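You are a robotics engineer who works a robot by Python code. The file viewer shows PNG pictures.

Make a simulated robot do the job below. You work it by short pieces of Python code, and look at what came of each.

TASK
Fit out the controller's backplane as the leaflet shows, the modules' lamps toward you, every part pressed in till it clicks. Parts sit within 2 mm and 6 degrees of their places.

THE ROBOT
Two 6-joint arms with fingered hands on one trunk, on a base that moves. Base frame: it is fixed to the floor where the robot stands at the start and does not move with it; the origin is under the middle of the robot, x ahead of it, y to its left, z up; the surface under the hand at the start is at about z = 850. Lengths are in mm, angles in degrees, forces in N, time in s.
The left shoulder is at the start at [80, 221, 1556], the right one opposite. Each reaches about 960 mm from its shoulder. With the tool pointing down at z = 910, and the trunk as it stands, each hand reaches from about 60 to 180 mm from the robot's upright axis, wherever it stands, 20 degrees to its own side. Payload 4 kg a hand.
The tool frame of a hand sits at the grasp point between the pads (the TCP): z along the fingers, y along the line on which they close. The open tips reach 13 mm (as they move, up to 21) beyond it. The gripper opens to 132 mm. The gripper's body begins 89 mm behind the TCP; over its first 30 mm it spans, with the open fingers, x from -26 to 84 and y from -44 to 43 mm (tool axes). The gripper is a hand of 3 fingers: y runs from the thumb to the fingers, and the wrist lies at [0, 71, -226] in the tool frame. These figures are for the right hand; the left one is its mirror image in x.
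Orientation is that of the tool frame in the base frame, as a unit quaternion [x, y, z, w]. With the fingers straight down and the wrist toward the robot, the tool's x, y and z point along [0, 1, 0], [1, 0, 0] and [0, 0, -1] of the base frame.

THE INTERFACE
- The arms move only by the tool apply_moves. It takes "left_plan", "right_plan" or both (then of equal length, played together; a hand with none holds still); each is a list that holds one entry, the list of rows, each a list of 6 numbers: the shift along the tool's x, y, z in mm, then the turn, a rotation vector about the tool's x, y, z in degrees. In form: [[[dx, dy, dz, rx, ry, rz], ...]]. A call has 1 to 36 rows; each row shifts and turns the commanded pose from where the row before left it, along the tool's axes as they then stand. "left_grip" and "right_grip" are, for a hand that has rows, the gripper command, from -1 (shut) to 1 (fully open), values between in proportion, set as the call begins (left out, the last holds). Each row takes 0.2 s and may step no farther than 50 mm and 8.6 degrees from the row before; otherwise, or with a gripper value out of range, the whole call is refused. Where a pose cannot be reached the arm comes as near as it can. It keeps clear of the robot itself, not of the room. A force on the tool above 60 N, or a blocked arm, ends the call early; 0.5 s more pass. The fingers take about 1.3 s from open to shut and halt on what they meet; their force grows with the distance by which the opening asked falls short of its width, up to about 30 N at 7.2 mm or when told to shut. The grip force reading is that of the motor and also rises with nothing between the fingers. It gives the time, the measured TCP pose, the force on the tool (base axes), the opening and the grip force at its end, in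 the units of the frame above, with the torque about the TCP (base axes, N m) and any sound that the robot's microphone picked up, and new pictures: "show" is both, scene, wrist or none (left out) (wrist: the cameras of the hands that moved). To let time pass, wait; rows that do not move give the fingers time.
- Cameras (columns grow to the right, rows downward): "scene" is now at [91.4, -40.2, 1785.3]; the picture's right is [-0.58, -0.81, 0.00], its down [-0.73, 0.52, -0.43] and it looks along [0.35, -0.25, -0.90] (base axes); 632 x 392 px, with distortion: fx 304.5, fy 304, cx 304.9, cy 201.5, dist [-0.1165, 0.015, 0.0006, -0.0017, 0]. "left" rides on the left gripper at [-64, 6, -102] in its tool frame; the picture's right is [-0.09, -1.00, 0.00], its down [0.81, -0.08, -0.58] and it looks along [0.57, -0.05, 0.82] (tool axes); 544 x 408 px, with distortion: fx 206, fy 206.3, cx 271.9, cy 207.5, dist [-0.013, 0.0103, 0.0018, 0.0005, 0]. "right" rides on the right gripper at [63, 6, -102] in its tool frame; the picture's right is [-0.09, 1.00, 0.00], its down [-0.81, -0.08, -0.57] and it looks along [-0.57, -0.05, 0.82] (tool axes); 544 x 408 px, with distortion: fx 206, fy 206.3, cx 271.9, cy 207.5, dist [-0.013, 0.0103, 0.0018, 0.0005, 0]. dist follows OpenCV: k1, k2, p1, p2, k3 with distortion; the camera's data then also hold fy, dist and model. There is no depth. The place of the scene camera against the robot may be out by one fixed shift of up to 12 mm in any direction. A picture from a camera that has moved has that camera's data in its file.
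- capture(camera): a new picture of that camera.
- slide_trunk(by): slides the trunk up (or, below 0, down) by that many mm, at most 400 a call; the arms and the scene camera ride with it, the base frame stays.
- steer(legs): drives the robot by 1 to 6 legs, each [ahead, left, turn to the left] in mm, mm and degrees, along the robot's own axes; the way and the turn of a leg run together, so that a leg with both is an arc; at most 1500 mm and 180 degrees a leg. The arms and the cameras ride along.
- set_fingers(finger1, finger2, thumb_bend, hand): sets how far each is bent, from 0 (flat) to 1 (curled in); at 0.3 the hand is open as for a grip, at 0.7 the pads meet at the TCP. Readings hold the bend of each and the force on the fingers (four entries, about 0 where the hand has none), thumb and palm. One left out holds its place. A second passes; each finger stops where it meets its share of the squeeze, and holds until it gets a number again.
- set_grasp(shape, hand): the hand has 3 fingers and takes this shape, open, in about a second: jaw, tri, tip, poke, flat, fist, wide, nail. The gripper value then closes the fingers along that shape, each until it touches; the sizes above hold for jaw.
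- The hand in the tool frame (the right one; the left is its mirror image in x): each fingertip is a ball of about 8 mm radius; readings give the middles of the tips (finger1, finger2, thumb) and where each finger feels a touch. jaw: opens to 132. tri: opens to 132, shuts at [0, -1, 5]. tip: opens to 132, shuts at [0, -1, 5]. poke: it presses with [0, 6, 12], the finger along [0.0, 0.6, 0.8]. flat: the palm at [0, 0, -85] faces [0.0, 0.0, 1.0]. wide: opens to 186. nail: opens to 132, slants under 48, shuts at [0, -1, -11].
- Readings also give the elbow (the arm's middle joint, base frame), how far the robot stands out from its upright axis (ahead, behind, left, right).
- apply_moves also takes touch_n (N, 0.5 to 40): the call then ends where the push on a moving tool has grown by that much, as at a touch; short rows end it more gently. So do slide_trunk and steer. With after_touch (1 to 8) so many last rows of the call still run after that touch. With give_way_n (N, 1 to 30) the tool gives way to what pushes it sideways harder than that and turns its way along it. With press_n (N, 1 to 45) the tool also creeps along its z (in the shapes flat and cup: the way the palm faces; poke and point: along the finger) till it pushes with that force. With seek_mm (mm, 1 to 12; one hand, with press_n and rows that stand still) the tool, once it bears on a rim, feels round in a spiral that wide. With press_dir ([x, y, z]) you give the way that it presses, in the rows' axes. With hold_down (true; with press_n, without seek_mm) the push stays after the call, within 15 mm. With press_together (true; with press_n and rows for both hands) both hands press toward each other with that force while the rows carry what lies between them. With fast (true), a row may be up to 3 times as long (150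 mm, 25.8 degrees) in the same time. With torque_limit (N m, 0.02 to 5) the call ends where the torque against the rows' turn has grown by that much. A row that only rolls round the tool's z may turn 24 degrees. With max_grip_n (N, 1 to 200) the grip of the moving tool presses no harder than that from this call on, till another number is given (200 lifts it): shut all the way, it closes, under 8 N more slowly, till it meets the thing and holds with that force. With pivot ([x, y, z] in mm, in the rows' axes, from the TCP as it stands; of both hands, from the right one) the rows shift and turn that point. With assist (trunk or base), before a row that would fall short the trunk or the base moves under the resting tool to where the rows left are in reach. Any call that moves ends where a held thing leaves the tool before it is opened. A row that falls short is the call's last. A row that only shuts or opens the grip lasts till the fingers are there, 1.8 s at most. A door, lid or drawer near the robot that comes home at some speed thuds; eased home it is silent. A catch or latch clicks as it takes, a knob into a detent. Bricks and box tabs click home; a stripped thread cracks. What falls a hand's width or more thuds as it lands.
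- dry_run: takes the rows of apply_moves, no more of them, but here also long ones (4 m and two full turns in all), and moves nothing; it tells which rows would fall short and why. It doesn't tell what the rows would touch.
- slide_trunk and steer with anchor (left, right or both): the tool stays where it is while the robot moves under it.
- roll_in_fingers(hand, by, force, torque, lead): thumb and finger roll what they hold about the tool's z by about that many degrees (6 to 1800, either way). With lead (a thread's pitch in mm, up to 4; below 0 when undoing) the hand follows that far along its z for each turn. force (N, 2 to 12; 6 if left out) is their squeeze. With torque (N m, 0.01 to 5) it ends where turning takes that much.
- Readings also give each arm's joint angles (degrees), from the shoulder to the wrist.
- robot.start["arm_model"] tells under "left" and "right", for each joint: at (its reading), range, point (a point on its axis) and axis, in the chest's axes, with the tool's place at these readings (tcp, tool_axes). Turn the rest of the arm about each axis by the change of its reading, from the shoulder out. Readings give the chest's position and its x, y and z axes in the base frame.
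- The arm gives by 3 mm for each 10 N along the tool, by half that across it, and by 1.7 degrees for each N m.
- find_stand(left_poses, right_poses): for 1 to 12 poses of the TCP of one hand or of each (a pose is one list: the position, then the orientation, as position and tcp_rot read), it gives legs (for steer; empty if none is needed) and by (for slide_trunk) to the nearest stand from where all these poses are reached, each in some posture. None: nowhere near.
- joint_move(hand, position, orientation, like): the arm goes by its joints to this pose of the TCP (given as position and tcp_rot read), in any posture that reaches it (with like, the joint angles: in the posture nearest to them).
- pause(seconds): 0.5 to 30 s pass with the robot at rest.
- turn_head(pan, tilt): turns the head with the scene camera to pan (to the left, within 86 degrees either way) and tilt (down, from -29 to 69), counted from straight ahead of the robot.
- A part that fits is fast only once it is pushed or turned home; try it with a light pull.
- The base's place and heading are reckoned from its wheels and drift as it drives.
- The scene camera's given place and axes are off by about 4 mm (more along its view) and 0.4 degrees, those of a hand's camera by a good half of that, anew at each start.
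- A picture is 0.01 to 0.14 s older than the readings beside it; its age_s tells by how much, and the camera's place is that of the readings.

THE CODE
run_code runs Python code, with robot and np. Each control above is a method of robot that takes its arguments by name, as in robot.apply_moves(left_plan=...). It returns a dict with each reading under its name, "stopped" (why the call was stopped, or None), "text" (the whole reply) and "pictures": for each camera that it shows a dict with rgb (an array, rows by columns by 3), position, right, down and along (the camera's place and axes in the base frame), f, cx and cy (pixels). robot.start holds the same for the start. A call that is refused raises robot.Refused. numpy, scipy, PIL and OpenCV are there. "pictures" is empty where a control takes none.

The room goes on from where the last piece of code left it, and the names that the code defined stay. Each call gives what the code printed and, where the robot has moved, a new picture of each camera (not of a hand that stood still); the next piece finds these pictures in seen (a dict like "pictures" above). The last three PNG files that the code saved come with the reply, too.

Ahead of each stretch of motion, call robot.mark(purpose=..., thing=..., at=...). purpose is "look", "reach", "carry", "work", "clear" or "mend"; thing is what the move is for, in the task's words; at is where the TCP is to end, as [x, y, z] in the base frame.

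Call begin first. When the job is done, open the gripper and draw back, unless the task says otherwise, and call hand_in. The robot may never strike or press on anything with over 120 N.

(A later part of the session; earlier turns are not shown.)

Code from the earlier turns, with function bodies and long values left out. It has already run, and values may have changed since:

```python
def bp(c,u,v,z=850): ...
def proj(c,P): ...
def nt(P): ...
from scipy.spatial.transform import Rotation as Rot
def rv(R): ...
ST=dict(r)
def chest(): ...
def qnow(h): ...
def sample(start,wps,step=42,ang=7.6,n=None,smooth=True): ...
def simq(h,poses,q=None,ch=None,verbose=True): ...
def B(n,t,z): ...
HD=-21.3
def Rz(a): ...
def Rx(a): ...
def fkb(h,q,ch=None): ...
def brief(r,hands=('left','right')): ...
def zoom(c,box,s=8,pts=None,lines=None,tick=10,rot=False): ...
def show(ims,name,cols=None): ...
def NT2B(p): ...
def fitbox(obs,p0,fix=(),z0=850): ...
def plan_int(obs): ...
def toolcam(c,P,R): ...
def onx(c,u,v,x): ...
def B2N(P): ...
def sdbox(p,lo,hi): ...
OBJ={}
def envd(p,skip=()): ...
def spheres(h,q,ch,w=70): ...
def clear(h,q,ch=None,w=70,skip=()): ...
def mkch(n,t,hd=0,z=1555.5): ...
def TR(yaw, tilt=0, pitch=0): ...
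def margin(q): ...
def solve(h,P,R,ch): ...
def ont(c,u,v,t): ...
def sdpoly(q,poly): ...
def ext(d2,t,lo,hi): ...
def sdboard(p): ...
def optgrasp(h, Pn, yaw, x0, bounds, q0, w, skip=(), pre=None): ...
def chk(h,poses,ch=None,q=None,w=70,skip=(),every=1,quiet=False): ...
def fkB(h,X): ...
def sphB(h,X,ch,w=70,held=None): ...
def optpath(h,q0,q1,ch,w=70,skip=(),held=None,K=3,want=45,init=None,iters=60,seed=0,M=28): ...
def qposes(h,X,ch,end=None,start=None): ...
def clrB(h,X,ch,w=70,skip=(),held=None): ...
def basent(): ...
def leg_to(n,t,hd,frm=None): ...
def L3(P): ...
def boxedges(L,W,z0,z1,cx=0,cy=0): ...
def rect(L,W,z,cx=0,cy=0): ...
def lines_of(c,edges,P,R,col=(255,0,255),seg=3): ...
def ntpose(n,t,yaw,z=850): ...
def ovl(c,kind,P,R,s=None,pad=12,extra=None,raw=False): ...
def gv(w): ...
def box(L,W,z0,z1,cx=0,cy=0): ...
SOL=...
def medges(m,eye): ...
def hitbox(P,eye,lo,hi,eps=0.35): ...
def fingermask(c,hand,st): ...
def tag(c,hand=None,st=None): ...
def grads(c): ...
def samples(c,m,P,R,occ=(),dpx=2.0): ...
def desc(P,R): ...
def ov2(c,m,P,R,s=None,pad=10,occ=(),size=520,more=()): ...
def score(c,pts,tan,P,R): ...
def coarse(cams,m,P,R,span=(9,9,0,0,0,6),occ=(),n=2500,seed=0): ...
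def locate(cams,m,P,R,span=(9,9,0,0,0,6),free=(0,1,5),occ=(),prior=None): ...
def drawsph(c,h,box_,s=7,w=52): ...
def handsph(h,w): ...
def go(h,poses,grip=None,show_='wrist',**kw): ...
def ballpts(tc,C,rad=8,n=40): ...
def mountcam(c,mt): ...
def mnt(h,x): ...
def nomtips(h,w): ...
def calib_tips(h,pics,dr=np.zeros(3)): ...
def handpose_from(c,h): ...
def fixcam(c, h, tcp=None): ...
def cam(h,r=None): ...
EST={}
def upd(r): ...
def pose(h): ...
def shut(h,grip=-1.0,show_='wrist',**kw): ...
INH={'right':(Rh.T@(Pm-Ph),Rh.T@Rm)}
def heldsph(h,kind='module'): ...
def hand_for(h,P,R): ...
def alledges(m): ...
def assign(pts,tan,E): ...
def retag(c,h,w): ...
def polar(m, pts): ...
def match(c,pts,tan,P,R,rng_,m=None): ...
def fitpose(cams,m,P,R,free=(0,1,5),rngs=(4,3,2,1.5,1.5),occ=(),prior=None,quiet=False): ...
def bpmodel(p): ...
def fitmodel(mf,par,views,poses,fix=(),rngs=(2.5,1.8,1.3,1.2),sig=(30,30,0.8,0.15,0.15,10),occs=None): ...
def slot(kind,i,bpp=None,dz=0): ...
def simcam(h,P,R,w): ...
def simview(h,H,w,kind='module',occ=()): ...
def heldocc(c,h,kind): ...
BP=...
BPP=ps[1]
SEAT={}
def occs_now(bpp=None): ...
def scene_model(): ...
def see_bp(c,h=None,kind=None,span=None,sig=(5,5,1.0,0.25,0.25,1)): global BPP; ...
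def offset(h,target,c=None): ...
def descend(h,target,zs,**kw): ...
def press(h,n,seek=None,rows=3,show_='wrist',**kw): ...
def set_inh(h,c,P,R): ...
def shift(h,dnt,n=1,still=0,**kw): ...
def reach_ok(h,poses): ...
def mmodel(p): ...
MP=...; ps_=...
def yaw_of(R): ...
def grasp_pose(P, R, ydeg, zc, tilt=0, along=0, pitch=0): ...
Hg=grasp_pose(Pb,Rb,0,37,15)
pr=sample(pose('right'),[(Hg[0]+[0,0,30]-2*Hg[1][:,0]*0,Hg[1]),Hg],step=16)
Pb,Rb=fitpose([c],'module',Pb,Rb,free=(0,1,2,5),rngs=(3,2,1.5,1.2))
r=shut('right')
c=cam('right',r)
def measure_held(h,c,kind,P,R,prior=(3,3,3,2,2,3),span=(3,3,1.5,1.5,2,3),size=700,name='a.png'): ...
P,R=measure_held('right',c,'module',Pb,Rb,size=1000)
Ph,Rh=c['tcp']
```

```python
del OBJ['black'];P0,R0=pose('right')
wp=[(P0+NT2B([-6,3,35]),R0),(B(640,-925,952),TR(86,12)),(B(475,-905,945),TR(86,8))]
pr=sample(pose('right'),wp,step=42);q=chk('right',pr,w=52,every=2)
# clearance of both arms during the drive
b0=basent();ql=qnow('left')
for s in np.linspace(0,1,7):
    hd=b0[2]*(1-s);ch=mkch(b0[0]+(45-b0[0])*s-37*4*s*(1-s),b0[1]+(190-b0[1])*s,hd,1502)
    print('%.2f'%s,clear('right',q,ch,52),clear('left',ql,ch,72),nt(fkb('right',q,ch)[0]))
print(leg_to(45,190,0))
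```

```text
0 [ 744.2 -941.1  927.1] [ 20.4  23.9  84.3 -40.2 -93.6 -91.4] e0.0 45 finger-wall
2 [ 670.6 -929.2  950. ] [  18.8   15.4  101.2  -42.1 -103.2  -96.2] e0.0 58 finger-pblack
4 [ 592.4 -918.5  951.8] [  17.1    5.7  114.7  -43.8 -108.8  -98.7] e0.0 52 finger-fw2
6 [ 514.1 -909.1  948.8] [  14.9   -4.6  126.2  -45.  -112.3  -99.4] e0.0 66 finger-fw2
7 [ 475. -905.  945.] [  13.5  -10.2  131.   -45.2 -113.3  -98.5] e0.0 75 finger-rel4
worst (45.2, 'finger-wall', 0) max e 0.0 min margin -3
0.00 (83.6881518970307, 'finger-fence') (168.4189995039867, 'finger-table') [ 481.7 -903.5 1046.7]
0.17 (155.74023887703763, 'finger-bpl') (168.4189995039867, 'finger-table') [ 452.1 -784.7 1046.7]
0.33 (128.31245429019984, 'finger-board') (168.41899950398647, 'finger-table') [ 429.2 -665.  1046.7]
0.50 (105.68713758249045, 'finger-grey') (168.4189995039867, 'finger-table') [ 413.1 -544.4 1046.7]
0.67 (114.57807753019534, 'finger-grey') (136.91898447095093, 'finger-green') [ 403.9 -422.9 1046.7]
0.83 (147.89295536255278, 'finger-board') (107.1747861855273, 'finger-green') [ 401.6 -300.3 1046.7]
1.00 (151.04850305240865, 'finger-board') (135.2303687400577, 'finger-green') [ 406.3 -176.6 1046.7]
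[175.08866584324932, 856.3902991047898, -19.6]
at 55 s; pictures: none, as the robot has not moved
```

```python
wp=[(P0+NT2B([-6,3,35]),R0),(B(640,-920,948),TR(90,17)),(B(485,-885,938),TR(94,20))]
pr=sample(pose('right'),wp,step=42);q=chk('right',pr,w=52,every=2)
print([round(float(v)) for v in clrB('right',np.array([o[0] for o in simq('right',pr,verbose=False)]),chest(),52,held=heldsph('right'))[0]])
if reach_ok('right',pr):
    robot.mark(purpose='carry',thing='black module',at=L3(B(378,-551,960)))
    r=go('right',pr);cA=cam('right',r)
    r=upd(robot.slide_trunk(by=100))
    r=upd(robot.steer(legs=[leg_to(45,190,0)]));brief(r);print(basent(),chest()[0])
```

```text
0 [ 744.7 -941.3  926.2] [ 20.4  23.8  84.3 -40.2 -93.2 -91.3] e0.0 45 finger-wall
2 [ 672.6 -926.5  946.1] [ 18.7  12.8 103.6 -40.9 -98.5 -95.5] e0.0 54 finger-pblack
4 [ 597.2 -910.7  947.8] [  16.3    1.   118.4  -41.4 -100.2  -96.1] e0.0 47 finger-fw2
6 [ 522.1 -893.7  943.6] [ 12.4 -11.7 130.1 -42.  -99.5 -93.2] e0.0 57 finger-rel4
7 [ 485. -885.  938.] [  9.4 -18.6 134.6 -42.4 -98.3 -89.7] e0.0 57 finger-rel4
worst (44.8, 'finger-wall', 0) max e 0.0 min margin 5
[32, 36, 26, 28, 20, 19, 39, 44]
t 56.7 stopped: None
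right pos [  131.  -1002.4   938.4] F [-0.2  0.6 -0.9] w 50.2 gf 29.5 q [  9.9 -19.2 135.  -42.5 -97.7 -90. ]
  > right joints allow a turn about the tool's z of: [20.0, -40.0]
  nt [ 485.5 -887.   938.5] err [ 0.5 -2.   0.5] rot err [-0.27, 0.05, 0.05]
t 63.8 stopped: None
left pos [ 526.5  369.2 1003.9] F [ 0.3 -0.8  0.1] w 72.8 gf 0.0 q [  11.1  -22.3  134.2  -35.1  -91.2 -123.4]
right pos [ 330.1 -288.2 1039.4] F [-1.   0.  -0.8] w 50.4 gf 30.2 q [ 10.  -18.9 135.1 -42.4 -98.  -90.3]
[ 39.9 197.7   0.5] [ 110.5  171.6 1501.3]
at 64 s; pictures: scene, right, left
```

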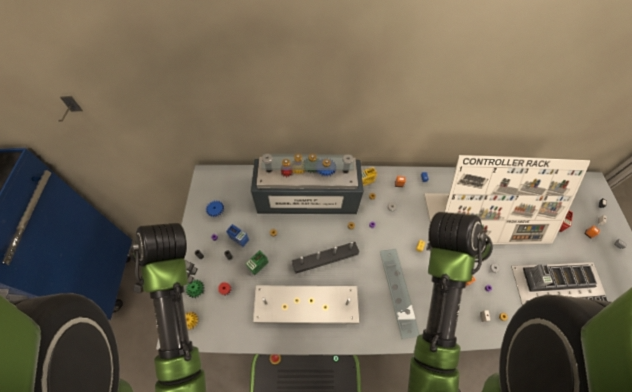

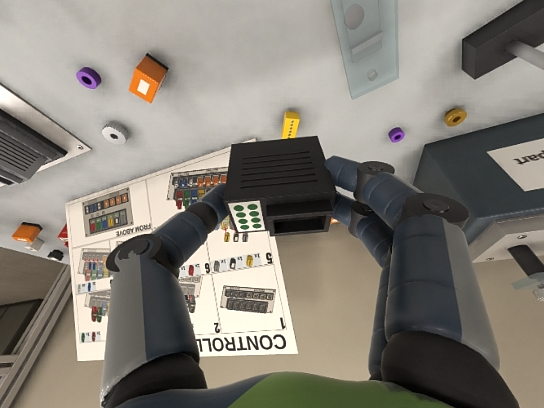

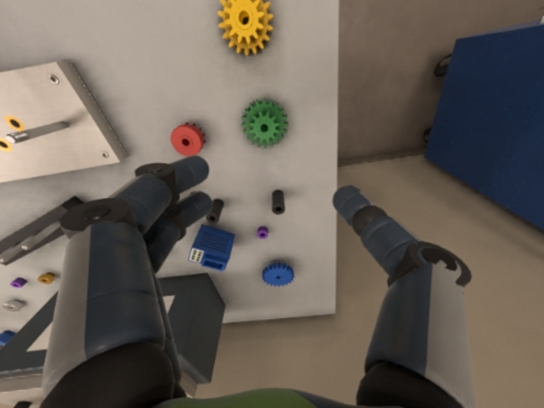

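```python
def seen_cam(h):
    return fixcam(tag(seen[h],h,ST),h)
V7=dict(seen);cr=seen_cam('right');cl=seen_cam('left');EST['right']=cr['tcp'];EST['left']=cl['tcp']
pb=locate([cl],'module',*ntpose(514.2,412.8,57.4),span=(20,20,0,0,0,4))
m,oc=see_bp(cr,'right','module',span=(20,20,0,0,0,2))
print('board corner',nt(bp(cr,256.5,138)),'table corner',nt(bp(cl,336,314)))
show([ov2(cl,'module',*pb),ov2(cr,m,*BPP,occ=oc,size=800)],'a.png')
print(locate([V7['scene']],m,*BPP,span=(20,20,0,0,0,2))[0])
```

```text
fit d [0.58, -0.37, -0.92] sd [0.3, 0.38, 1.14] n 168 med|res| 0.17
   nt [511.15, 415.22, 850.0] yaw 57.4 tilt(n,t) [0.0, 0.0]
fit d [-0.08, 0.16, 0.27, -0.02, 0.18, 0.02] sd [0.69, 1.11, 0.73, 0.22, 0.19, 0.35] n 348 med|res| 0.18
  bp nt [376.25, -603.94, 850.77] yaw 0.6 tilt(n,t) [0.2, 0.0]
board corner [ 498.1 -201.8  850. ] table corner [803.3 617.6 850. ]
fit d [-0.9, -4.35, -0.46] sd [0.32, 0.47, 0.21] n 1123 med|res| 0.00
   nt [377.04, -608.28, 850.76] yaw 0.4 tilt(n,t) [0.2, 0.0]
[ 130.3 -703.7  850.8]
at 64 s; pictures: a.png
```

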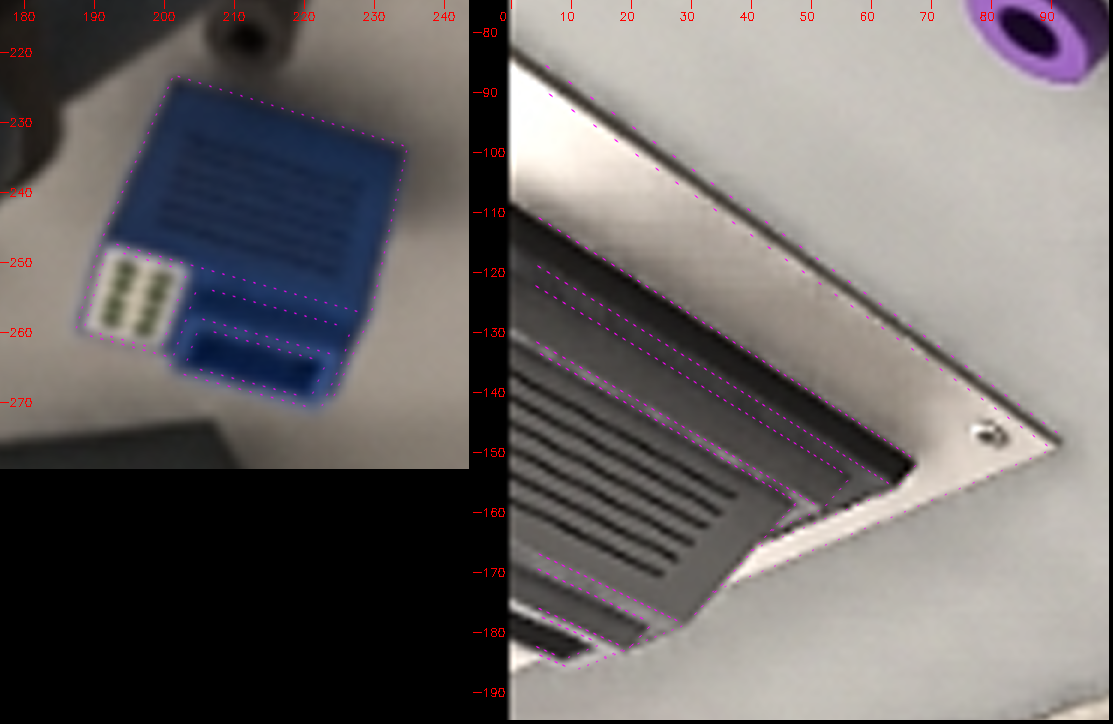

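```python
_b=SOL['bp']['boxes'][0];_b[0][2]=2.0
OBJ['grey']=(376,-504,0,56,30,76)
Ha=hand_for('right',*slot('m',2,dz=76));ch=chest();print(nt(pose('right')[0]),nt(Ha[0]))
qa=[s for s in solve('right',*Ha,ch) if s[4]<0];print(qa)
X=optpath('right',qnow('right'),qa[0],ch,w=52,held=heldsph('right'),want=30)
pr=sample(pose('right'),qposes('right',X,ch,end=Ha,start=pose('right')),step=42);chk('right',pr,w=52,every=2)
if reach_ok('right',pr):
    robot.mark(purpose='carry',thing='black module',at=L3(hand_for('right',*slot('m',2))[0]))
    r=go('right',pr);c=cam('right',r)
    o=heldocc(c,'right','module');measure_held('right',c,'module',o[1],o[2],span=None,name=None)
    m,oc=see_bp(c,'right','module',span=(8,8,0,0,0,1.5));offset('right',slot('m',2),c)
    show([ov2(c,m,*BPP,size=1400,occ=oc)],'a.png')
```

```text
[ 412.8 -148.5 1039.5] [ 374.6 -543.4  980. ]
[array([  56. ,   30.6,   65.8,  -40.7, -106. ,  -59.5])]
path cost 80 clear [78, 86, 95, 99, 99, 99, 99, 99, 99, 99, 99, 99, 99, 99, 99, 89, 81, 76, 73, 71, 70, 66, 60, 52, 43, 34, 25, 19]
0 [ 414.4 -176.7 1036.1] [ 14.1 -15.7 131.8 -43.6 -99.5 -88.4] e0.0 141 finger-board
2 [ 412.5 -238.9 1029.3] [  22.8  -10.4  125.7  -45.7 -101.7  -84.1] e0.0 125 finger-board
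4 [ 408.5 -314.7 1019.2] [  32.1   -3.4  116.6  -47.5 -101.9  -79.9] e0.0 120 finger-board
6 [ 405.3 -392.3 1022.1] [  39.9    5.   107.   -48.9 -102.   -76.1] e0.0 113 finger-grey
8 [ 400.4 -468.3 1038.7] [  46.4   15.    96.6  -49.3 -104.3  -71.4] e0.0 101 finger-grey
10 [ 386.7 -529.4 1005.7] [  53.2   26.1   76.4  -44.2 -105.8  -63.4] e0.0 65 finger-grey
11 [ 374.6 -543.4  980. ] [  56.    30.6   65.8  -40.7 -106.   -59.5] e0.0 41 finger-grey
worst (40.5, 'finger-grey', 11) max e 0.0 min margin 4
t 67.4 stopped: None
right pos [ 150.9 -642.9  977.6] F [-0.8 -0.4 -1.2] w 50.3 gf 29.6 q [  56.4   29.8   67.5  -40.5 -106.5  -60.1]
  > right joints allow a turn about the tool's z of: [20.0, -110.0]
  nt [ 374.5 -544.   977.9] err [-0.1 -0.6 -2.1] rot err [0.21, -0.15, -0.14]
fit d [-0.36, -0.16, -0.12, 0.14, -0.86, 0.31] sd [0.23, 0.18, 0.21, 0.2, 0.29, 0.39] n 407 med|res| 0.17
   nt [375.61, -544.55, 939.68] yaw 0.7 tilt(n,t) [-0.8, -0.3]
  inh [ 8.6  0.2 37.3]
fit d [-0.06, 0.06, -0.57, 0.18, 0.12, 0.02] sd [0.1, 0.07, 0.18, 0.05, 0.07, 0.04] n 1604 med|res| 0.15
  bp nt [375.43, -602.76, 849.93] yaw 0.3 tilt(n,t) [0.1, -0.2]
  part - seat: d [0.3, -1.51, 74.45] rot [0.14, -0.96, 0.43]
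at 67 s; pictures: scene, right, a.png
```

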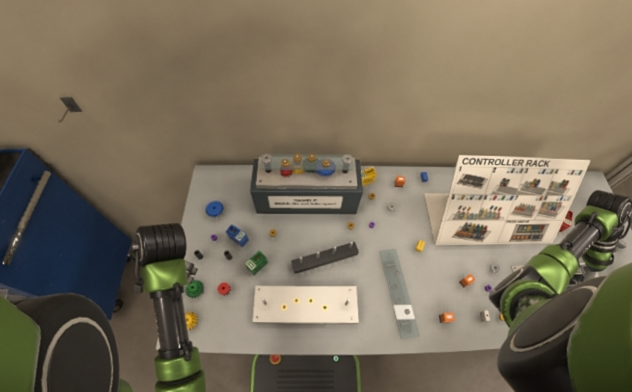

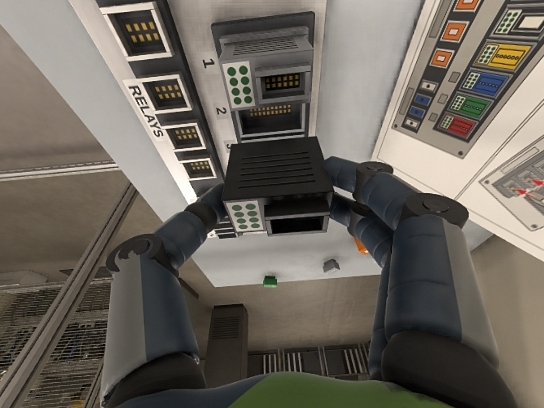

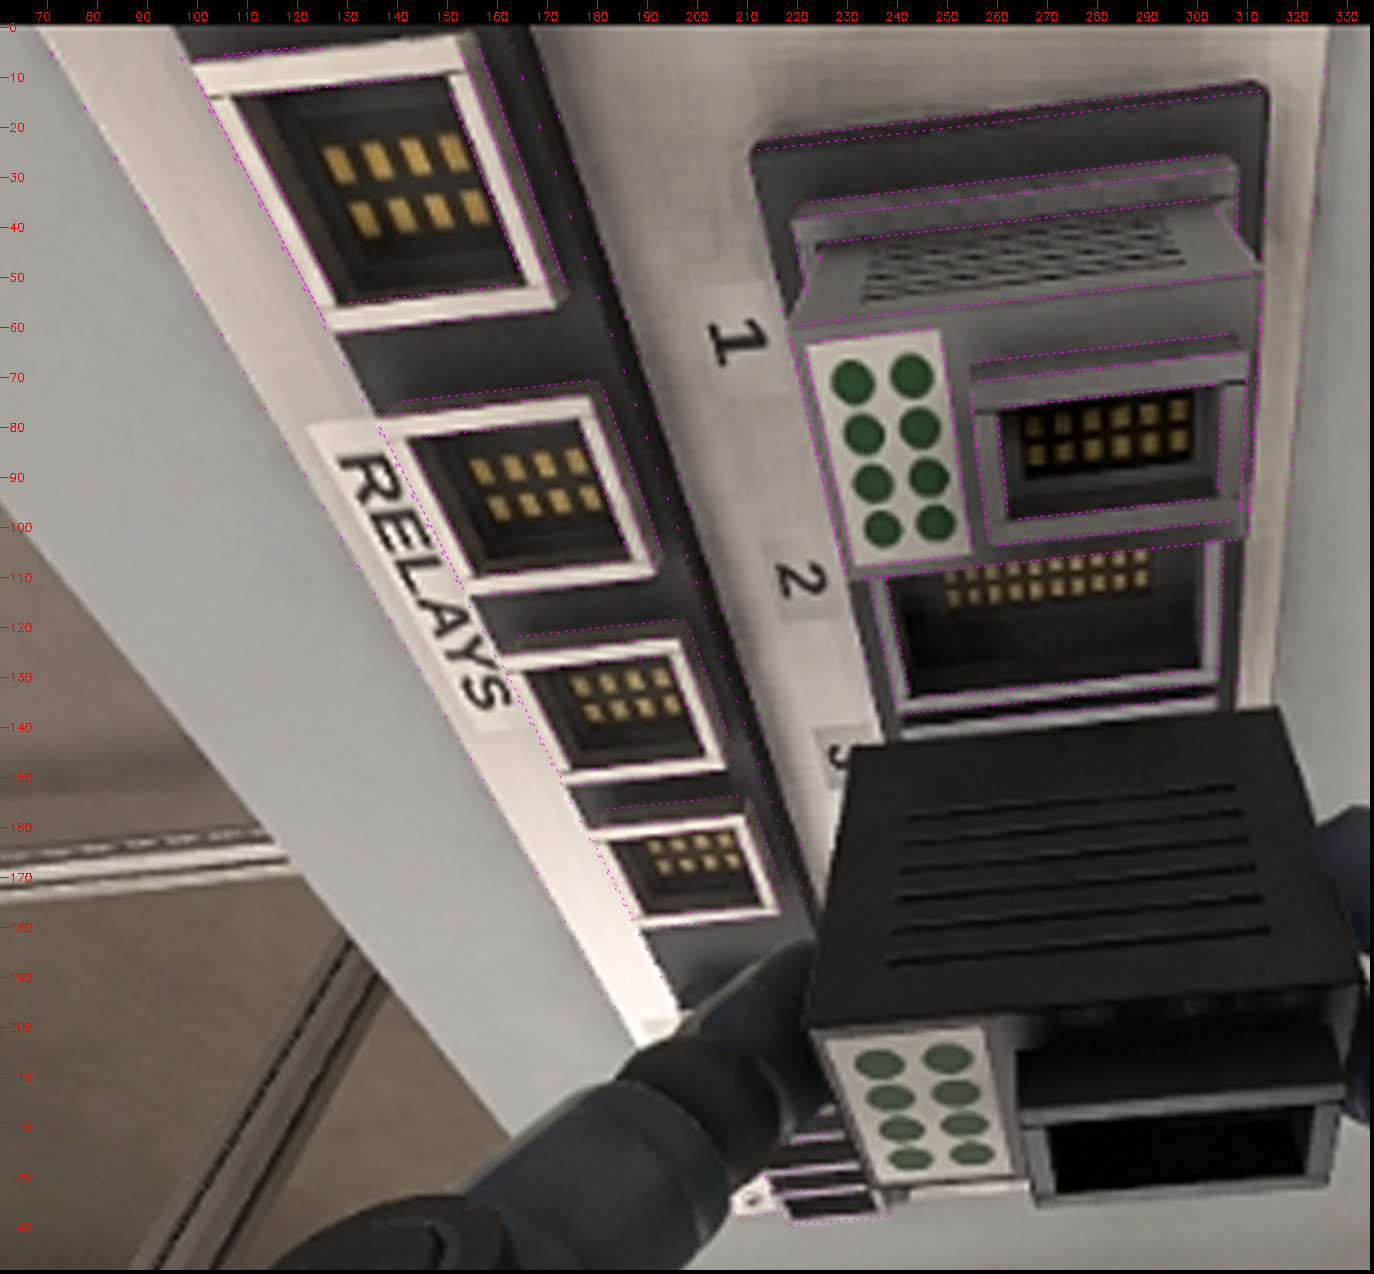

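```python
def check(h,kind,target,size=1100,held=True):
    c=cam(h,r)
    if held:
        o=heldocc(c,h,kind);P,R=fitpose([c],kind,o[1],o[2],free=range(6),rngs=(2,1.5,1.2,1.2),prior=(3,3,3,2,2,3),occ=occs_now());set_inh(h,c,P,R)
    m,oc=see_bp(c,h,kind);d=offset(h,target(),c);o=heldocc(c,h,kind)
    pts,tan=samples(c,SOL[kind],o[1],o[2],occs_now(),1.5);W=pts@o[2].T+o[1]
    more=[(p,q,(0,255,0)) for p,q in zip(proj(c,W-0.2*tan@o[2].T),proj(c,W+0.2*tan@o[2].T))]
    pts,tan=samples(c,m,*BPP,oc,1.5);W2=pts@BPP[1].T+BPP[0]
    more+=[(p,q,(255,0,255)) for p,q in zip(proj(c,W2-0.2*tan@BPP[1].T),proj(c,W2+0.2*tan@BPP[1].T))]
    u=proj(c,W).mean(0);show([zoom(c,(u[0]-110,u[1]-95,u[0]+110,u[1]+65),size//220,lines=more,tick=20)],'a.png')
    return c
r=descend('right',slot('m',2),[62,46,30,15.5]);c=check('right','module',lambda:slot('m',2),size=1400)
```

```text
t 68.7 stopped: None
right pos [ 150.5 -641.   919.3] F [-0.6  0.  -0.4] w 50.3 gf 30.8 q [ 56.1  31.   55.7 -39.8 -99.3 -52.8]
  > right joints allow a turn about the tool's z of: [230.0, -110.0]
  nt [ 372.8 -542.2  919.8] err [-1.9 -0.1  0.8] rot err [0.2, 0.1, -0.03]
fit d [0.19, 0.9, -0.0, 0.79, -0.21, 0.04] sd [0.35, 0.47, 0.21, 0.33, 0.42, 0.55] n 342 med|res| 0.12
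  inh [ 9.5  0.4 37.1]
fit d [0.0, 0.48, -0.07, 0.32, 0.08, -0.03] sd [0.06, 0.04, 0.09, 0.03, 0.04, 0.02] n 2165 med|res| 0.19
  bp nt [375.4, -602.77, 850.43] yaw 0.3 tilt(n,t) [0.1, -0.3]
  part - seat: d [-1.77, 1.08, 15.67] rot [0.85, -0.07, 0.02]
at 69 s; pictures: scene, right, a.png
```

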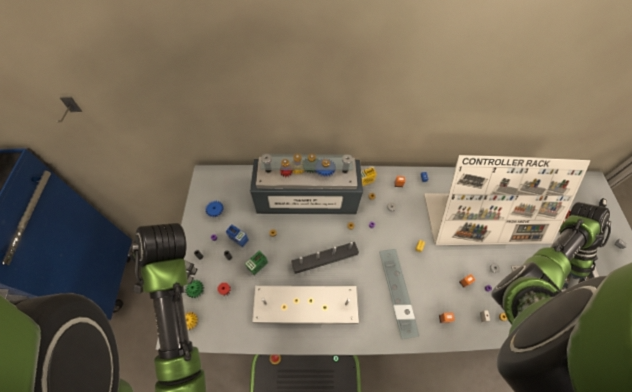

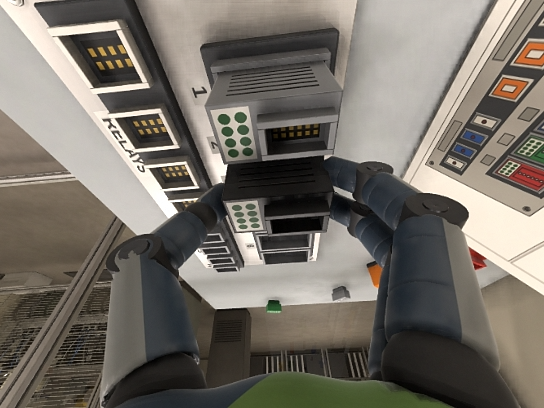

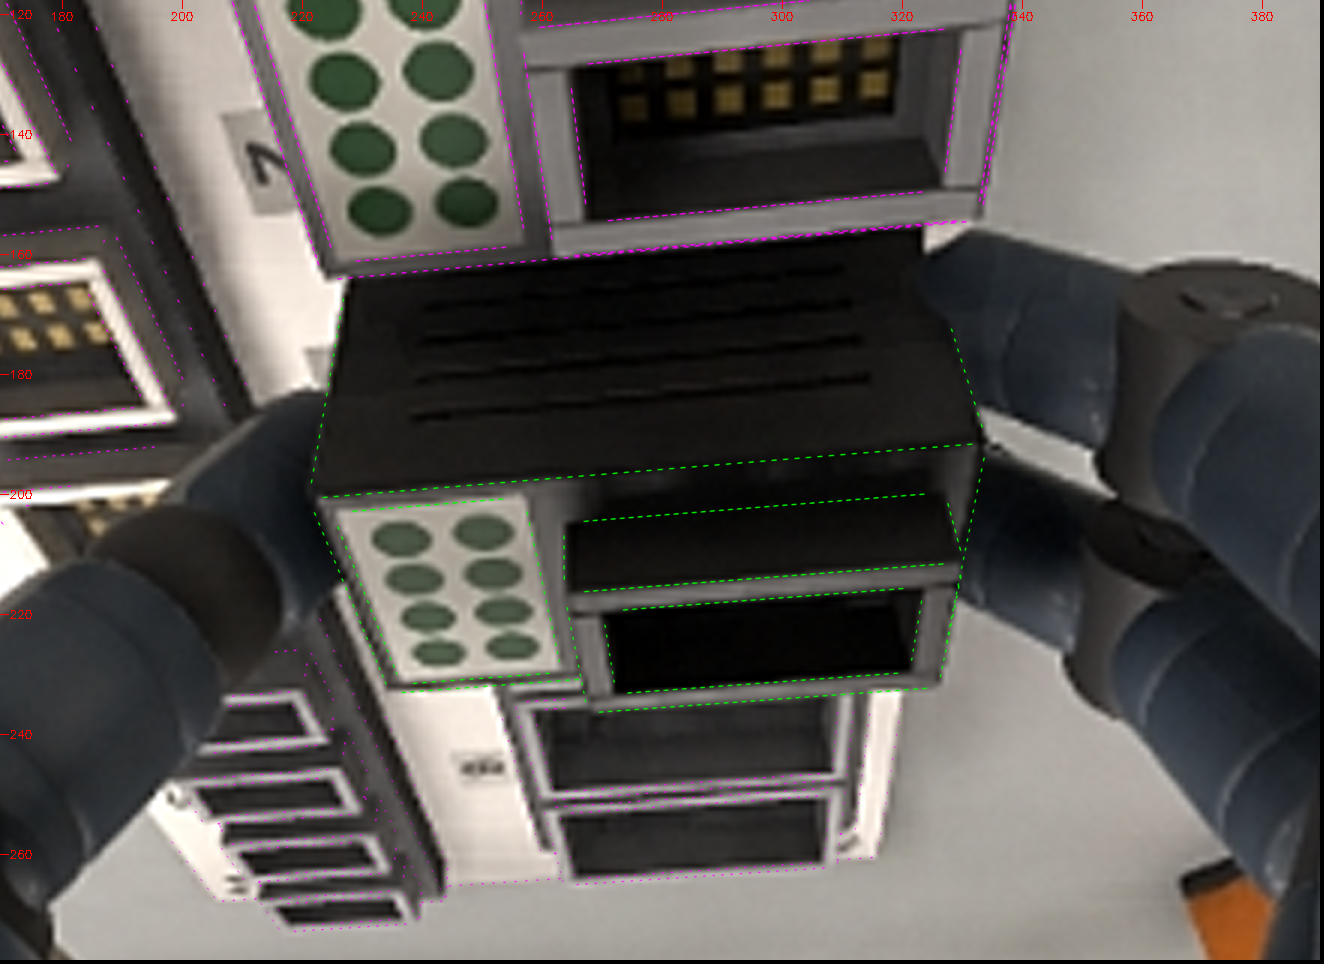

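```python
p,Ri=INH['right'];INH['right']=(p-Ri@np.array([0.1,0.65,0]),Ri@Rot.from_rotvec(np.radians([-0.55,0,0])).as_matrix())
def check(h,kind,target,size=1100,held=False,name='a.png'):
    c=cam(h,r)
    o=heldocc(c,h,kind);P,R=fitpose([c],kind,o[1],o[2],free=range(6),rngs=(2,1.5,1.2,1.2),prior=(1,1,1,1,1,1),occ=occs_now())
    if held: set_inh(h,c,P,R)
    m,oc=see_bp(c,h,kind);T=target();d=offset(h,T,c);o=heldocc(c,h,kind)
    print('  seen part - seat:',np.round(T[1].T@(P-T[0]),2).tolist(),np.round(np.degrees(rv(T[1].T@R)),2).tolist())
    if name:
        pts,tan=samples(c,SOL[kind],o[1],o[2],occs_now(),1.5);W=pts@o[2].T+o[1]
        more=[(p,q,(0,255,0)) for p,q in zip(proj(c,W-0.2*tan@o[2].T),proj(c,W+0.2*tan@o[2].T))]
        pts,tan=samples(c,m,*BPP,oc,1.5);W2=pts@BPP[1].T+BPP[0]
        more+=[(p,q,(255,0,255)) for p,q in zip(proj(c,W2-0.2*tan@BPP[1].T),proj(c,W2+0.2*tan@BPP[1].T))]
        u=proj(c,W).mean(0);show([zoom(c,(u[0]-110,u[1]-95,u[0]+110,u[1]+65),size//220,lines=more,tick=20)],name)
    return c
offset('right',slot('m',2))
robot.mark(purpose='work',thing='black module',at=L3(hand_for('right',*slot('m',2))[0]))
r=descend('right',slot('m',2),[15,14.5,13,11,9,7,5,3,1],touch_n=8);c=check('right','module',lambda:slot('m',2),name=None)
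```

```text
part - seat: d [-1.87, 0.43, 15.66] rot [0.3, -0.07, 0.02]
t 71.4 stopped: stopped in row 9 (right hand): the force on the tool changed by as much as was asked; the commanded pose now lies on the row's line, as far along as the tool got
right pos [ 152.6 -641.8  910.2] F [ 0.  -1.4  0.6] w 50.3 gf 29.7 q [ 55.8  31.6  52.7 -39.7 -97.4 -51. ]
  > right joints allow a turn about the tool's z of: [230.0, -110.0]
  > stopped in row 9 (right hand): the force on the tool changed by as much as was asked; the commanded pose now lies on the row's line, as far along as the tool got
  nt [ 375.2 -543.2  909.9] err [ 0.5 -0.8  4.8] rot err [-0.08, -0.05, -0.05]
fit d [0.04, 0.45, 0.2, 0.59, -0.17, -0.04] sd [0.3, 0.47, 0.2, 0.35, 0.36, 0.45] n 334 med|res| 0.14
fit d [0.1, 0.38, 0.42, 0.35, 0.04, -0.14] sd [0.06, 0.04, 0.08, 0.03, 0.04, 0.02] n 2318 med|res| 0.19
  bp nt [375.85, -602.66, 850.92] yaw 0.2 tilt(n,t) [0.0, -0.4]
  part - seat: d [-0.01, -0.97, 5.26] rot [-0.11, -0.02, 0.05]
  seen part - seat: [0.03, -0.51, 5.46] [0.48, -0.18, 0.0]
at 71 s; pictures: scene, right
```

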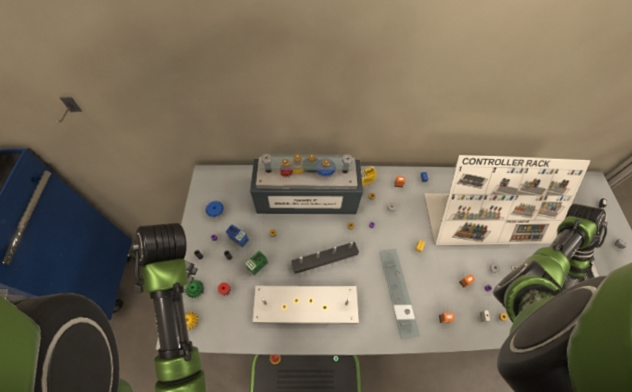

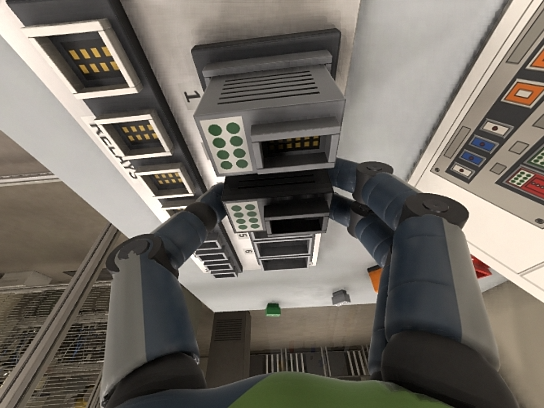

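```python
r=press('right',26);c=check('right','module',lambda:slot('m',2),name=None)
```

```text
t 72.3 stopped: None
right pos [ 152.7 -642.6  906.4] F [-0.5  1.3 17.1] w 50.8 gf 29.8 q [ 55.8  32.2  50.8 -39.7 -96.2 -49.9]
  > right joints allow a turn about the tool's z of: [230.0, -110.0]
  moved [-0.1  0.1 -3.3] T [0.04, -0.03, -0.02] [('left_mean force', [0.15, -0.11, -0.02]), ('right_mean force', [0.12, 0.58, 10.46])]
fit d [-1.13, 0.69, 0.36, -0.28, 0.43, 0.71] sd [0.35, 0.54, 0.24, 0.42, 0.41, 0.51] n 336 med|res| 0.13
fit d [-0.05, 0.45, -0.24, 0.37, 0.06, -0.06] sd [0.06, 0.04, 0.08, 0.03, 0.04, 0.02] n 2331 med|res| 0.18
  bp nt [375.54, -602.17, 850.26] yaw 0.2 tilt(n,t) [0.1, -0.4]
  part - seat: d [0.26, -1.72, 2.62] rot [-0.58, -0.13, 0.0]
  seen part - seat: [-0.87, -1.03, 2.97] [-0.87, 0.3, 0.72]
at 72 s; pictures: scene
```

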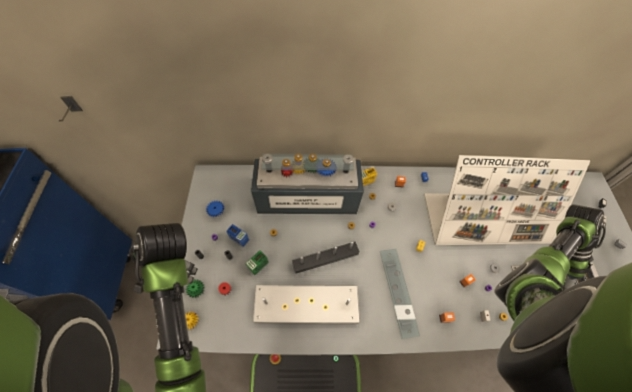

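```python
r=press('right',28,rows=5);c=check('right','module',lambda:slot('m',2),name=None)
```

```text
t 73.6 stopped: None
right pos [ 152.7 -642.1  901.7] F [-1.7  3.5 24.9] w 51.4 gf 30.4 q [ 55.8  32.5  49.3 -39.7 -95.1 -49. ]
  > right joints allow a turn about the tool's z of: [230.0, -110.0]
  > heard: snap
  moved [-0.3  0.1 -4.2] T [-0.03, -0.03, 0.09] [('left_mean force', [0.28, 0.08, -0.25]), ('right_mean force', [-0.21, 2.95, 19.83])]
fit d [-0.71, 0.7, 0.4, -0.22, 0.48, 0.09] sd [0.37, 0.57, 0.28, 0.41, 0.41, 0.53] n 331 med|res| 0.09
fit d [0.04, 0.32, 0.32, 0.38, 0.01, -0.17] sd [0.06, 0.04, 0.07, 0.02, 0.04, 0.02] n 2360 med|res| 0.18
  bp nt [375.51, -602.69, 850.82] yaw 0.2 tilt(n,t) [0.0, -0.4]
  part - seat: d [0.18, -1.33, -2.1] rot [-0.87, -0.28, 0.05]
  seen part - seat: [-0.54, -0.62, -1.71] [-1.08, 0.2, 0.14]
at 74 s; pictures: scene, right
```

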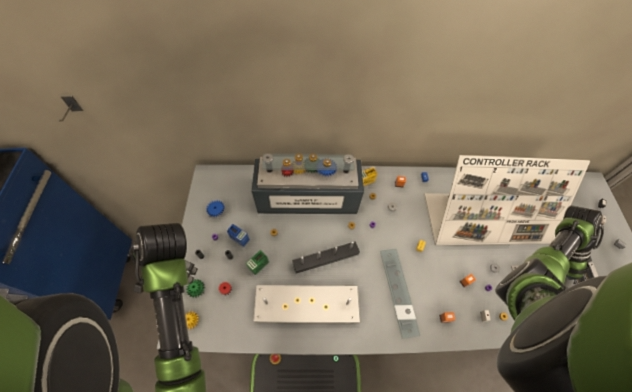

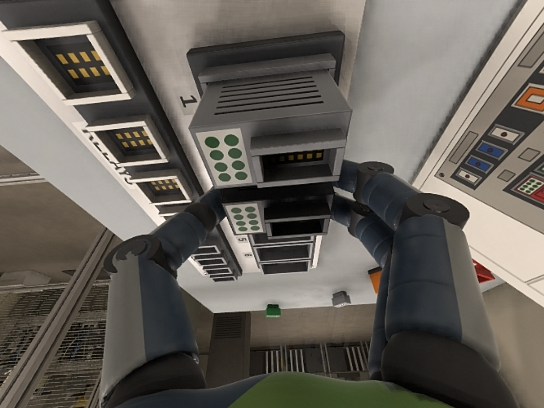

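```python
def ease(h,pull=3.5,k=2.0):
    F=ST[h+'_force'][2];d=(F+pull)/k
    r=shift(h,[0,0,d],2,1,show_='none');return r
r=ease('right')
robot.mark(purpose='clear',thing='black module',at=L3(pose('right')[0]+[0,0,50]))
r=shut('right',gv(72));c=cam('right',r)
SEAT['black']=('module',np.array([0,60,BP['ms_h']-1.5]));SEAT['grey']=('module',np.array([0,100,BP['ms_h']-1.5]))
m,oc=see_bp(c)
for i in (1,2):
    P,R=fitpose([c],'module',*slot('m',i,dz=-1.5),free=(0,1,2),rngs=(2,1.5,1.2),occ=[o for j,o in enumerate(occs_now()) if j!=i-1]+[(SOL['bp'],*BPP)])
show([ov2(c,m,*BPP,size=1400)],'a.png')
```

```text
t 74.5 stopped: None
right pos [ 152.5 -642.5  902.4] F [-1.1 -1.1  1.3] w 51.4 gf 29.7 q [ 55.9  31.3  52.3 -39.5 -96.4 -50.4]
  > right joints allow a turn about the tool's z of: [230.0, -110.0]
  nt [ 375.5 -543.2  902.4] err [  0.7  -0.2 -14.3] rot err [0.53, -0.06, 0.22]
t 75.6 stopped: None
right pos [ 152.7 -641.   903. ] F [0.2 0.2 0.5] w 70.9 gf 0.0 q [ 55.8  31.3  52.1 -39.6 -96.5 -50.2]
  > right joints allow a turn about the tool's z of: [230.0, -110.0]
  tips [[11.7, 44.4, 4.9], [-11.5, 43.8, 4.9], [0.2, -44.9, 3.4]] ff [0.0, 0.0, 0.0, 0.1, 0.0, 0.1] T [0.0, 0.0, -0.01] nt [ 374.3 -541.7  903.4]
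fit d [-0.03, 0.12, -0.01, 0.15, 0.02, -0.07] sd [0.06, 0.04, 0.07, 0.03, 0.04, 0.02] n 2720 med|res| 0.16
  bp nt [375.36, -602.96, 850.49] yaw 0.3 tilt(n,t) [0.0, -0.2]
fit d [0.06, 0.72, 0.57] sd [0.07, 0.15, 0.23] n 510 med|res| 0.00
fit d [0.29, 2.57, 1.66] sd [0.07, 0.28, 0.19] n 328 med|res| 0.06
at 76 s; pictures: scene, right, left, a.png
```

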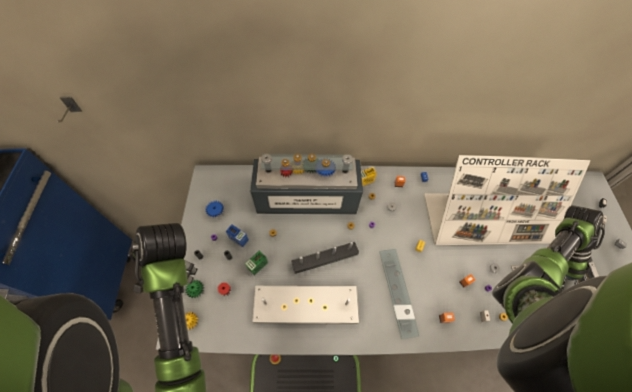

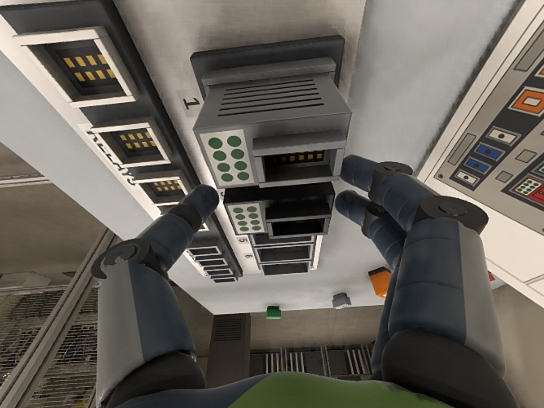

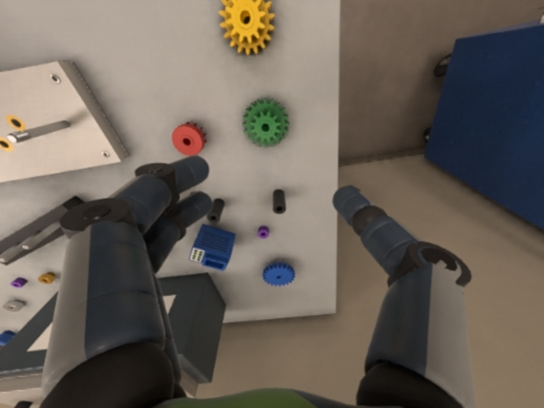

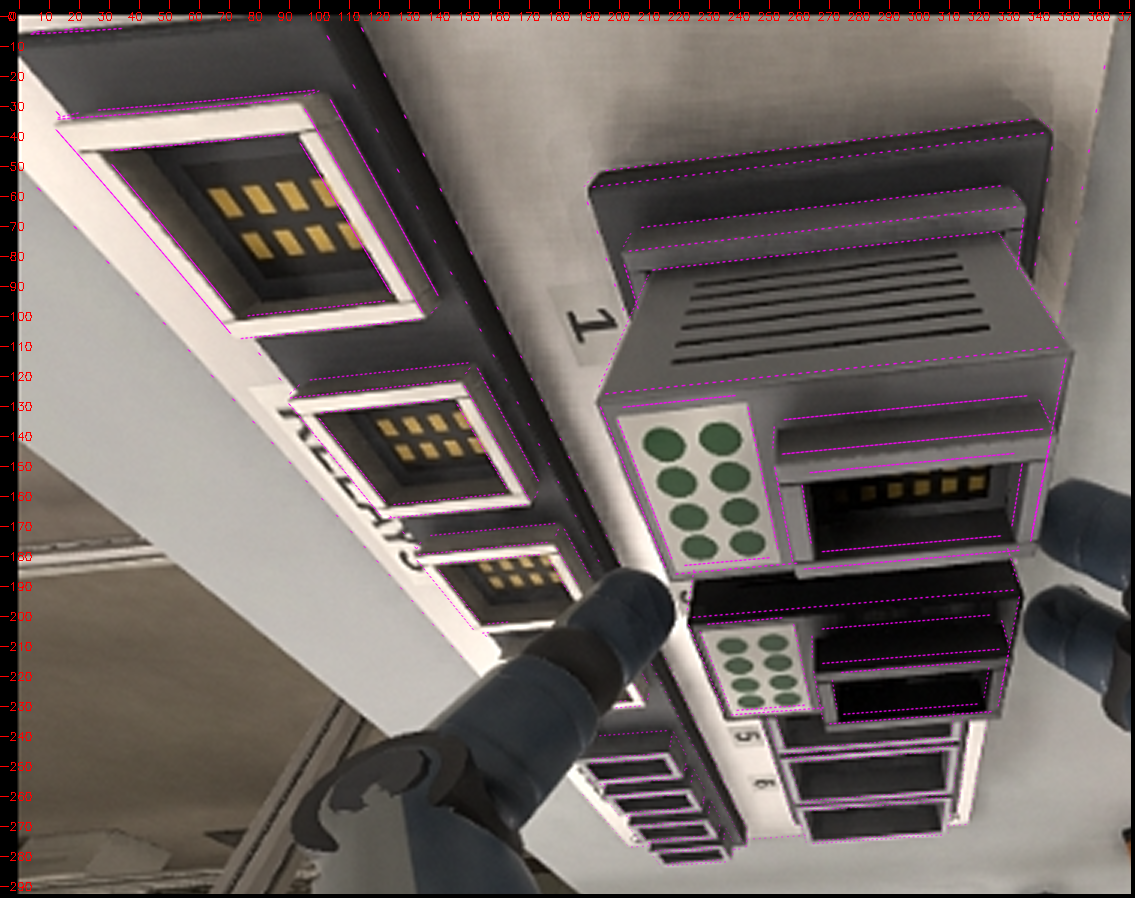

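```python
SEATZ=-1.0
for k,y in (('grey',100),('black',60)): SEAT[k]=('module',np.array([0,y,BP['ms_h']+SEATZ]))
OBJ.update(black=(375,-543,0,56,30,76),yellow=(731,6,-68,56,30,60),rel1=(725,-112,86,28,22,37),rel2=(380,-272,0,34,34,37),rel3=(278,-190,0,32,32,37),pyellow=(490,-143,-25,32,18,23),fw1=(276,-308,0,28,14,34))
ch=chest()
def qs(h,P,R,ch=None): return [q for q in solve(h,P,R,ch or chest()) if q[4]<0]
for n,t in ((400,-180),(450,-300),(560,-130),(330,-380)):
    print(n,t)
    for y1 in (-80,-95,-110,-125):
        print('  ',y1,qs('right',B(n,t,890),TR(y1,10)),qs('right',B(n,t,945),TR(y1,10)),'|',qs('right',B(n,t,890),TR(y1-90,0)),qs('right',B(n,t,945),TR(y1-90,0)))
print(qs('right',B(375,-583,905),TR(180,0)),qs('right',B(375,-583,985),TR(180,0)),qs('right',B(375,-623,905),TR(180,0)))
```

```text
400 -180
   -80 [] [] | [array([ 39.6, -16.8, 110.6,  31.4, -68.4, 125.8])] [array([ 39.6, -16.4, 119.5,  29.9, -76.3, 130.8])]
   -95 [] [] | [array([ 36.6, -18.6, 112. ,  22.5, -59.8, 143.4])] [array([ 36.5, -18.3, 120.9,  20.8, -68.3, 147.2])]
   -110 [array([  39.7,   -0.5,   94.6,   37.6, -113. ,   83.8])] [] | [array([ 32.7, -19.6, 112.8,   9.5, -54.2, 164.9])] [array([ 32.7, -19.4, 121.8,   8.6, -63.3, 166.7])]
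   -125 [array([  41.9,   -2.9,   97.2,   40.1, -105.1,   94.4])] [array([  41.8,   -2.6,  106. ,   42.2, -111.9,  100.8])] | [array([  28.5,  -19.8,  112.8,   -5.7,  -53.5, -171.3])] [array([  28.5,  -19.6,  121.8,   -5.1,  -62.7, -172.3])]
450 -300
   -80 [] [] | [array([ 48.7,   1.4,  93. ,  34.5, -73.9, 118.2])] [array([ 48.6,   1.8, 101.7,  33.4, -81.4, 123.4])]
   -95 [] [] | [array([ 46.9,  -0.7,  95.4,  27.8, -65.3, 133.6])] [array([ 46.9,  -0.3, 104.1,  26.2, -73.5, 138. ])]
   -110 [array([  46.8,   18.6,   70.1,   34. , -112.8,   74.1])] [] | [array([ 44.5,  -2.2,  97.1,  17.7, -58.7, 151.7])] [array([ 44.5,  -1.8, 105.8,  16.3, -67.4, 154.7])]
   -125 [array([  48.7,   16.2,   73.6,   38.1, -105.9,   86. ])] [array([  48.6,   15.9,   83.2,   40.2, -113.1,   92.2])] | [array([ 41.7,  -3. ,  97.8,   4.7, -55.2, 172.5])] []
560 -130
   -80 [array([  19.8,   23.1,   63.4,   32.4, -112.6,   70.1])] [] | [array([ 18.6,   1.3,  93.1,  20.5, -59.7, 147. ])] [array([ 18.6,   1.7, 101.8,  19. , -68.3, 150.5])]
   -95 [array([  21.6,   20.6,   67.1,   37.1, -106.1,   82.3])] [array([  21.6,   20. ,   77.2,   39.2, -113.6,   88.5])] | [array([ 16.1,   0.4,  94.1,   8.1, -55.4, 167.2])] [array([ 16.1,   0.8, 102.8,   7.4, -64.4, 168.6])]
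   -110 [array([ 23.2,  17.6,  71.5,  40. , -98.7,  93.9])] [array([  23.1,   17.2,   81.2,   41.3, -105.8,  100.2])] | [array([  13.3,    0.3,   94.2,   -5.7,  -55. , -171.2])] [array([  13.3,    0.7,  102.9,   -5.2,  -64.1, -172.2])]
   -125 [array([ 24.2,  14.4,  76.1,  40.9, -90.7, 105.4])] [array([ 24.2,  14.2,  85.5,  41.4, -97.6, 111.5])] | [array([  10.7,    1.1,   93.3,  -18.5,  -58.6, -150.6])] [array([  10.7,    1.5,  102.1,  -17.1,  -67.3, -153.7])]
330 -380
   -80 [] [] | [array([ 69.7,   2.4,  92. ,  39.1, -86.5, 101.1])] [array([ 69.7,   2.7, 100.7,  39.1, -93.5, 106.8])]
   -95 [] [] | [array([ 68.9,  -0.3,  95. ,  36. , -77. , 113.9])] [array([ 68.8,   0.1, 103.7,  35.1, -84.5, 119.3])]
   -110 [] [] | [array([ 67.2,  -2.6,  97.5,  30.2, -68.1, 128.6])] [array([ 67.2,  -2.2, 106.2,  28.7, -76. , 133.3])]
   -125 [array([  65.8,   16.3,   73.4,   32.7, -115.9,   71. ])] [] | [array([ 64.9,  -4.4,  99.3,  21.1, -60.6, 145.9])] [array([ 64.9,  -3.9, 108. ,  19.6, -69.2, 149.4])]
[array([ 72.3,  38.3,  41.3,  40.3, -70.4,  97.3])] [array([ 72.3,  35.3,  60.1,  37.9, -82.6, 107.5])] []
at 76 s; pictures: none, as the robot has not moved
```

```python
DR=np.array([-2.,6.,0])
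_envd=envd
def envd(p,skip=()):
    D=_envd(p-DR,tuple(OBJ))
    for k,(n,t,yaw,L,W,H) in OBJ.items():
        if k not in skip: D[k]=sdbox((p-[n,t,0])@Rz(yaw),[-L/2,-W/2,850],[L/2,W/2,850+H])
    return D
OBJ.update(knob1=(628,-80,0,30,30,22),nut1=(672,-15,0,22,22,14),purple1=(565,-6,0,18,18,14),nut2=(560,66,0,22,22,14),shafts=(455,140,106,205,40,75),gbase=(318,205,90,295,105,70))
for tilt in (0,4,8):
    for al in (0,6):
        H=grasp_pose(*ntpose(731,6,-68),-90,40,tilt,al);q=qs('right',*H)[0]
        c_,rad,names=spheres('right',q,ch,48);D=envd(c_,('yellow',))
        print(tilt,al,q,{k:(round(float((D[k]-rad).min())),names[(D[k]-rad).argmin()]) for k in ('wall','sample','rel1')})
for n,t,y1 in ((548,-85,-86),(560,-100,-90)):
    for nm,P,R,w in (('set',B(n,t,893),TR(y1,5),48),('set+35',B(n,t,928),TR(y1,5),48),('re',B(n,t,890),TR(y1-88,3),74),('re+40',B(n,t,935),TR(y1-88,3),74)):
        print(nm,[(q,clear('right',q,ch,w)) for q in qs('right',P,R)])
```

```text
0 0 [  0.5  27.9  57.1  18.6 -48.7 150.3] {'wall': (18, 'finger'), 'sample': (7, 'hand'), 'rel1': (71, 'finger')}
0 6 [  1.1  28.4  56.3  19.1 -48.6 149.4] {'wall': (16, 'finger'), 'sample': (13, 'hand'), 'rel1': (65, 'finger')}
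4 0 [  2.   29.2  54.8  23.5 -50.  148.3] {'wall': (17, 'finger'), 'sample': (15, 'hand'), 'rel1': (70, 'finger')}
4 6 [  2.6  29.8  53.9  23.9 -49.9 147.4] {'wall': (14, 'finger'), 'sample': (21, 'hand'), 'rel1': (64, 'finger')}
8 0 [  3.5  30.8  51.9  28.2 -51.1 146.2] {'wall': (15, 'finger'), 'sample': (23, 'hand'), 'rel1': (68, 'finger')}
8 6 [  4.1  31.4  50.9  28.7 -51.  145.4] {'wall': (13, 'finger'), 'sample': (29, 'hand'), 'rel1': (63, 'finger')}
set [(array([  16.9,   14.3,   77. ,   37.4, -107.8,   78. ]), (23.76960147257506, 'wrist-board'))]
set+35 [(array([  16.9,   14.2,   83.1,   38.7, -112.5,   81.9]), (38.65291735553092, 'wrist-board'))]
re [(array([ 13.6,  -1.9,  96.6,  16.9, -58.1, 157.8]), (15.663600678564936, 'finger-knob1'))]
re+40 [(array([ 13.5,  -1.7, 103.8,  15.7, -65.3, 160.2]), (37.345588543708544, 'cam-board'))]
set [(array([  18.5,   16.3,   74.3,   37.8, -105.8,   79.5]), (13.830368955982621, 'wrist-board'))]
set+35 [(array([  18.5,   16.1,   80.5,   39. , -110.4,   83.4]), (29.544754012552943, 'wrist-board'))]
re [(array([ 14.7,   0. ,  94.5,  14.9, -57.1, 161.1]), (6.1399015230730924, 'cam-board'))]
re+40 [(array([ 14.7,   0.3, 101.7,  13.9, -64.4, 163.2]), (24.997699702158265, 'cam-board'))]
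at 76 s; pictures: none, as the robot has not moved
```

```python
def travel(h,first,target,w,held=None,want=45,K=3,skip=(),q1=None,iters=70,last=(),step=46,seed=0):
    ch=chest();q=qnow(h)
    if first: q=simq(h,sample(pose(h),first),verbose=False)[-1][0]
    if q1 is None:
        cand=qs(h,*target);q1=min(cand,key=lambda s:np.abs(s-q).sum())
    X=optpath(h,q,q1,ch,w=w,held=held,want=want,K=K,skip=skip,iters=iters,seed=seed)
    pr=sample(pose(h),list(first)+qposes(h,X,ch,end=target,start=None if first else pose(h))+list(last),step=step,ang=8.3)
    chk(h,pr,w=w,every=4,skip=skip);print('rows',len(pr));return pr
Hg=grasp_pose(*ntpose(731,6,-68),-90,40,5,4);Hpre=(Hg[0]+NT2B([-8,-14,58]),Hg[1])
P0,R0=pose('right')
pr=travel('right',[(P0+[0,0,45],R0)],Hpre,60,K=4,iters=90)
print(reach_ok('right',pr))
```

```text
path cost 421 clear [9, 22, 36, 50, 67, 73, 72, 72, 69, 63, 60, 64, 75, 66, 57, 52, 52, 55, 55, 53, 63, 49, 52, 68, 60, 46, 31, 21]
0 [ 374.3 -541.7  948.6] [  55.6   30.5   61.   -40.5 -102.9  -55.3] e0.0 9 finger-black
4 [ 454.1 -558.4 1017.6] [  50.6   30.2   71.5  -31.2 -106.   -24.4] e0.0 68 finger-black
8 [ 514.5 -515.8 1091.8] [  41.6   24.2   88.4  -25.4 -105.7    8.9] e0.0 67 cam-board
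12 [ 561.6 -430.4 1171.2] [  29.7   20.4  103.5  -21.4 -103.9   43.6] e0.0 73 finger-board
16 [ 625.7 -294.4 1216.5] [  14.9   20.9  112.1  -14.1 -100.6   78.2] e0.0 54 finger-board
20 [ 676.4 -132.8 1159.9] [  2.4  18.  110.8  -1.4 -90.2 103.3] e0.0 47 finger-board
24 [ 713.9  -53.2 1039.1] [  1.6  21.8  89.6  12.1 -74.5 129.6] e0.0 51 finger-wall
28 [724.6 -12.1 952.5] [  4.3  27.1  68.   22.7 -61.4 151.2] e0.0 21 finger-wall
worst (9.3, 'finger-black', 0) max e 0.0 min margin 4
rows 29
True
at 76 s; pictures: scene
```

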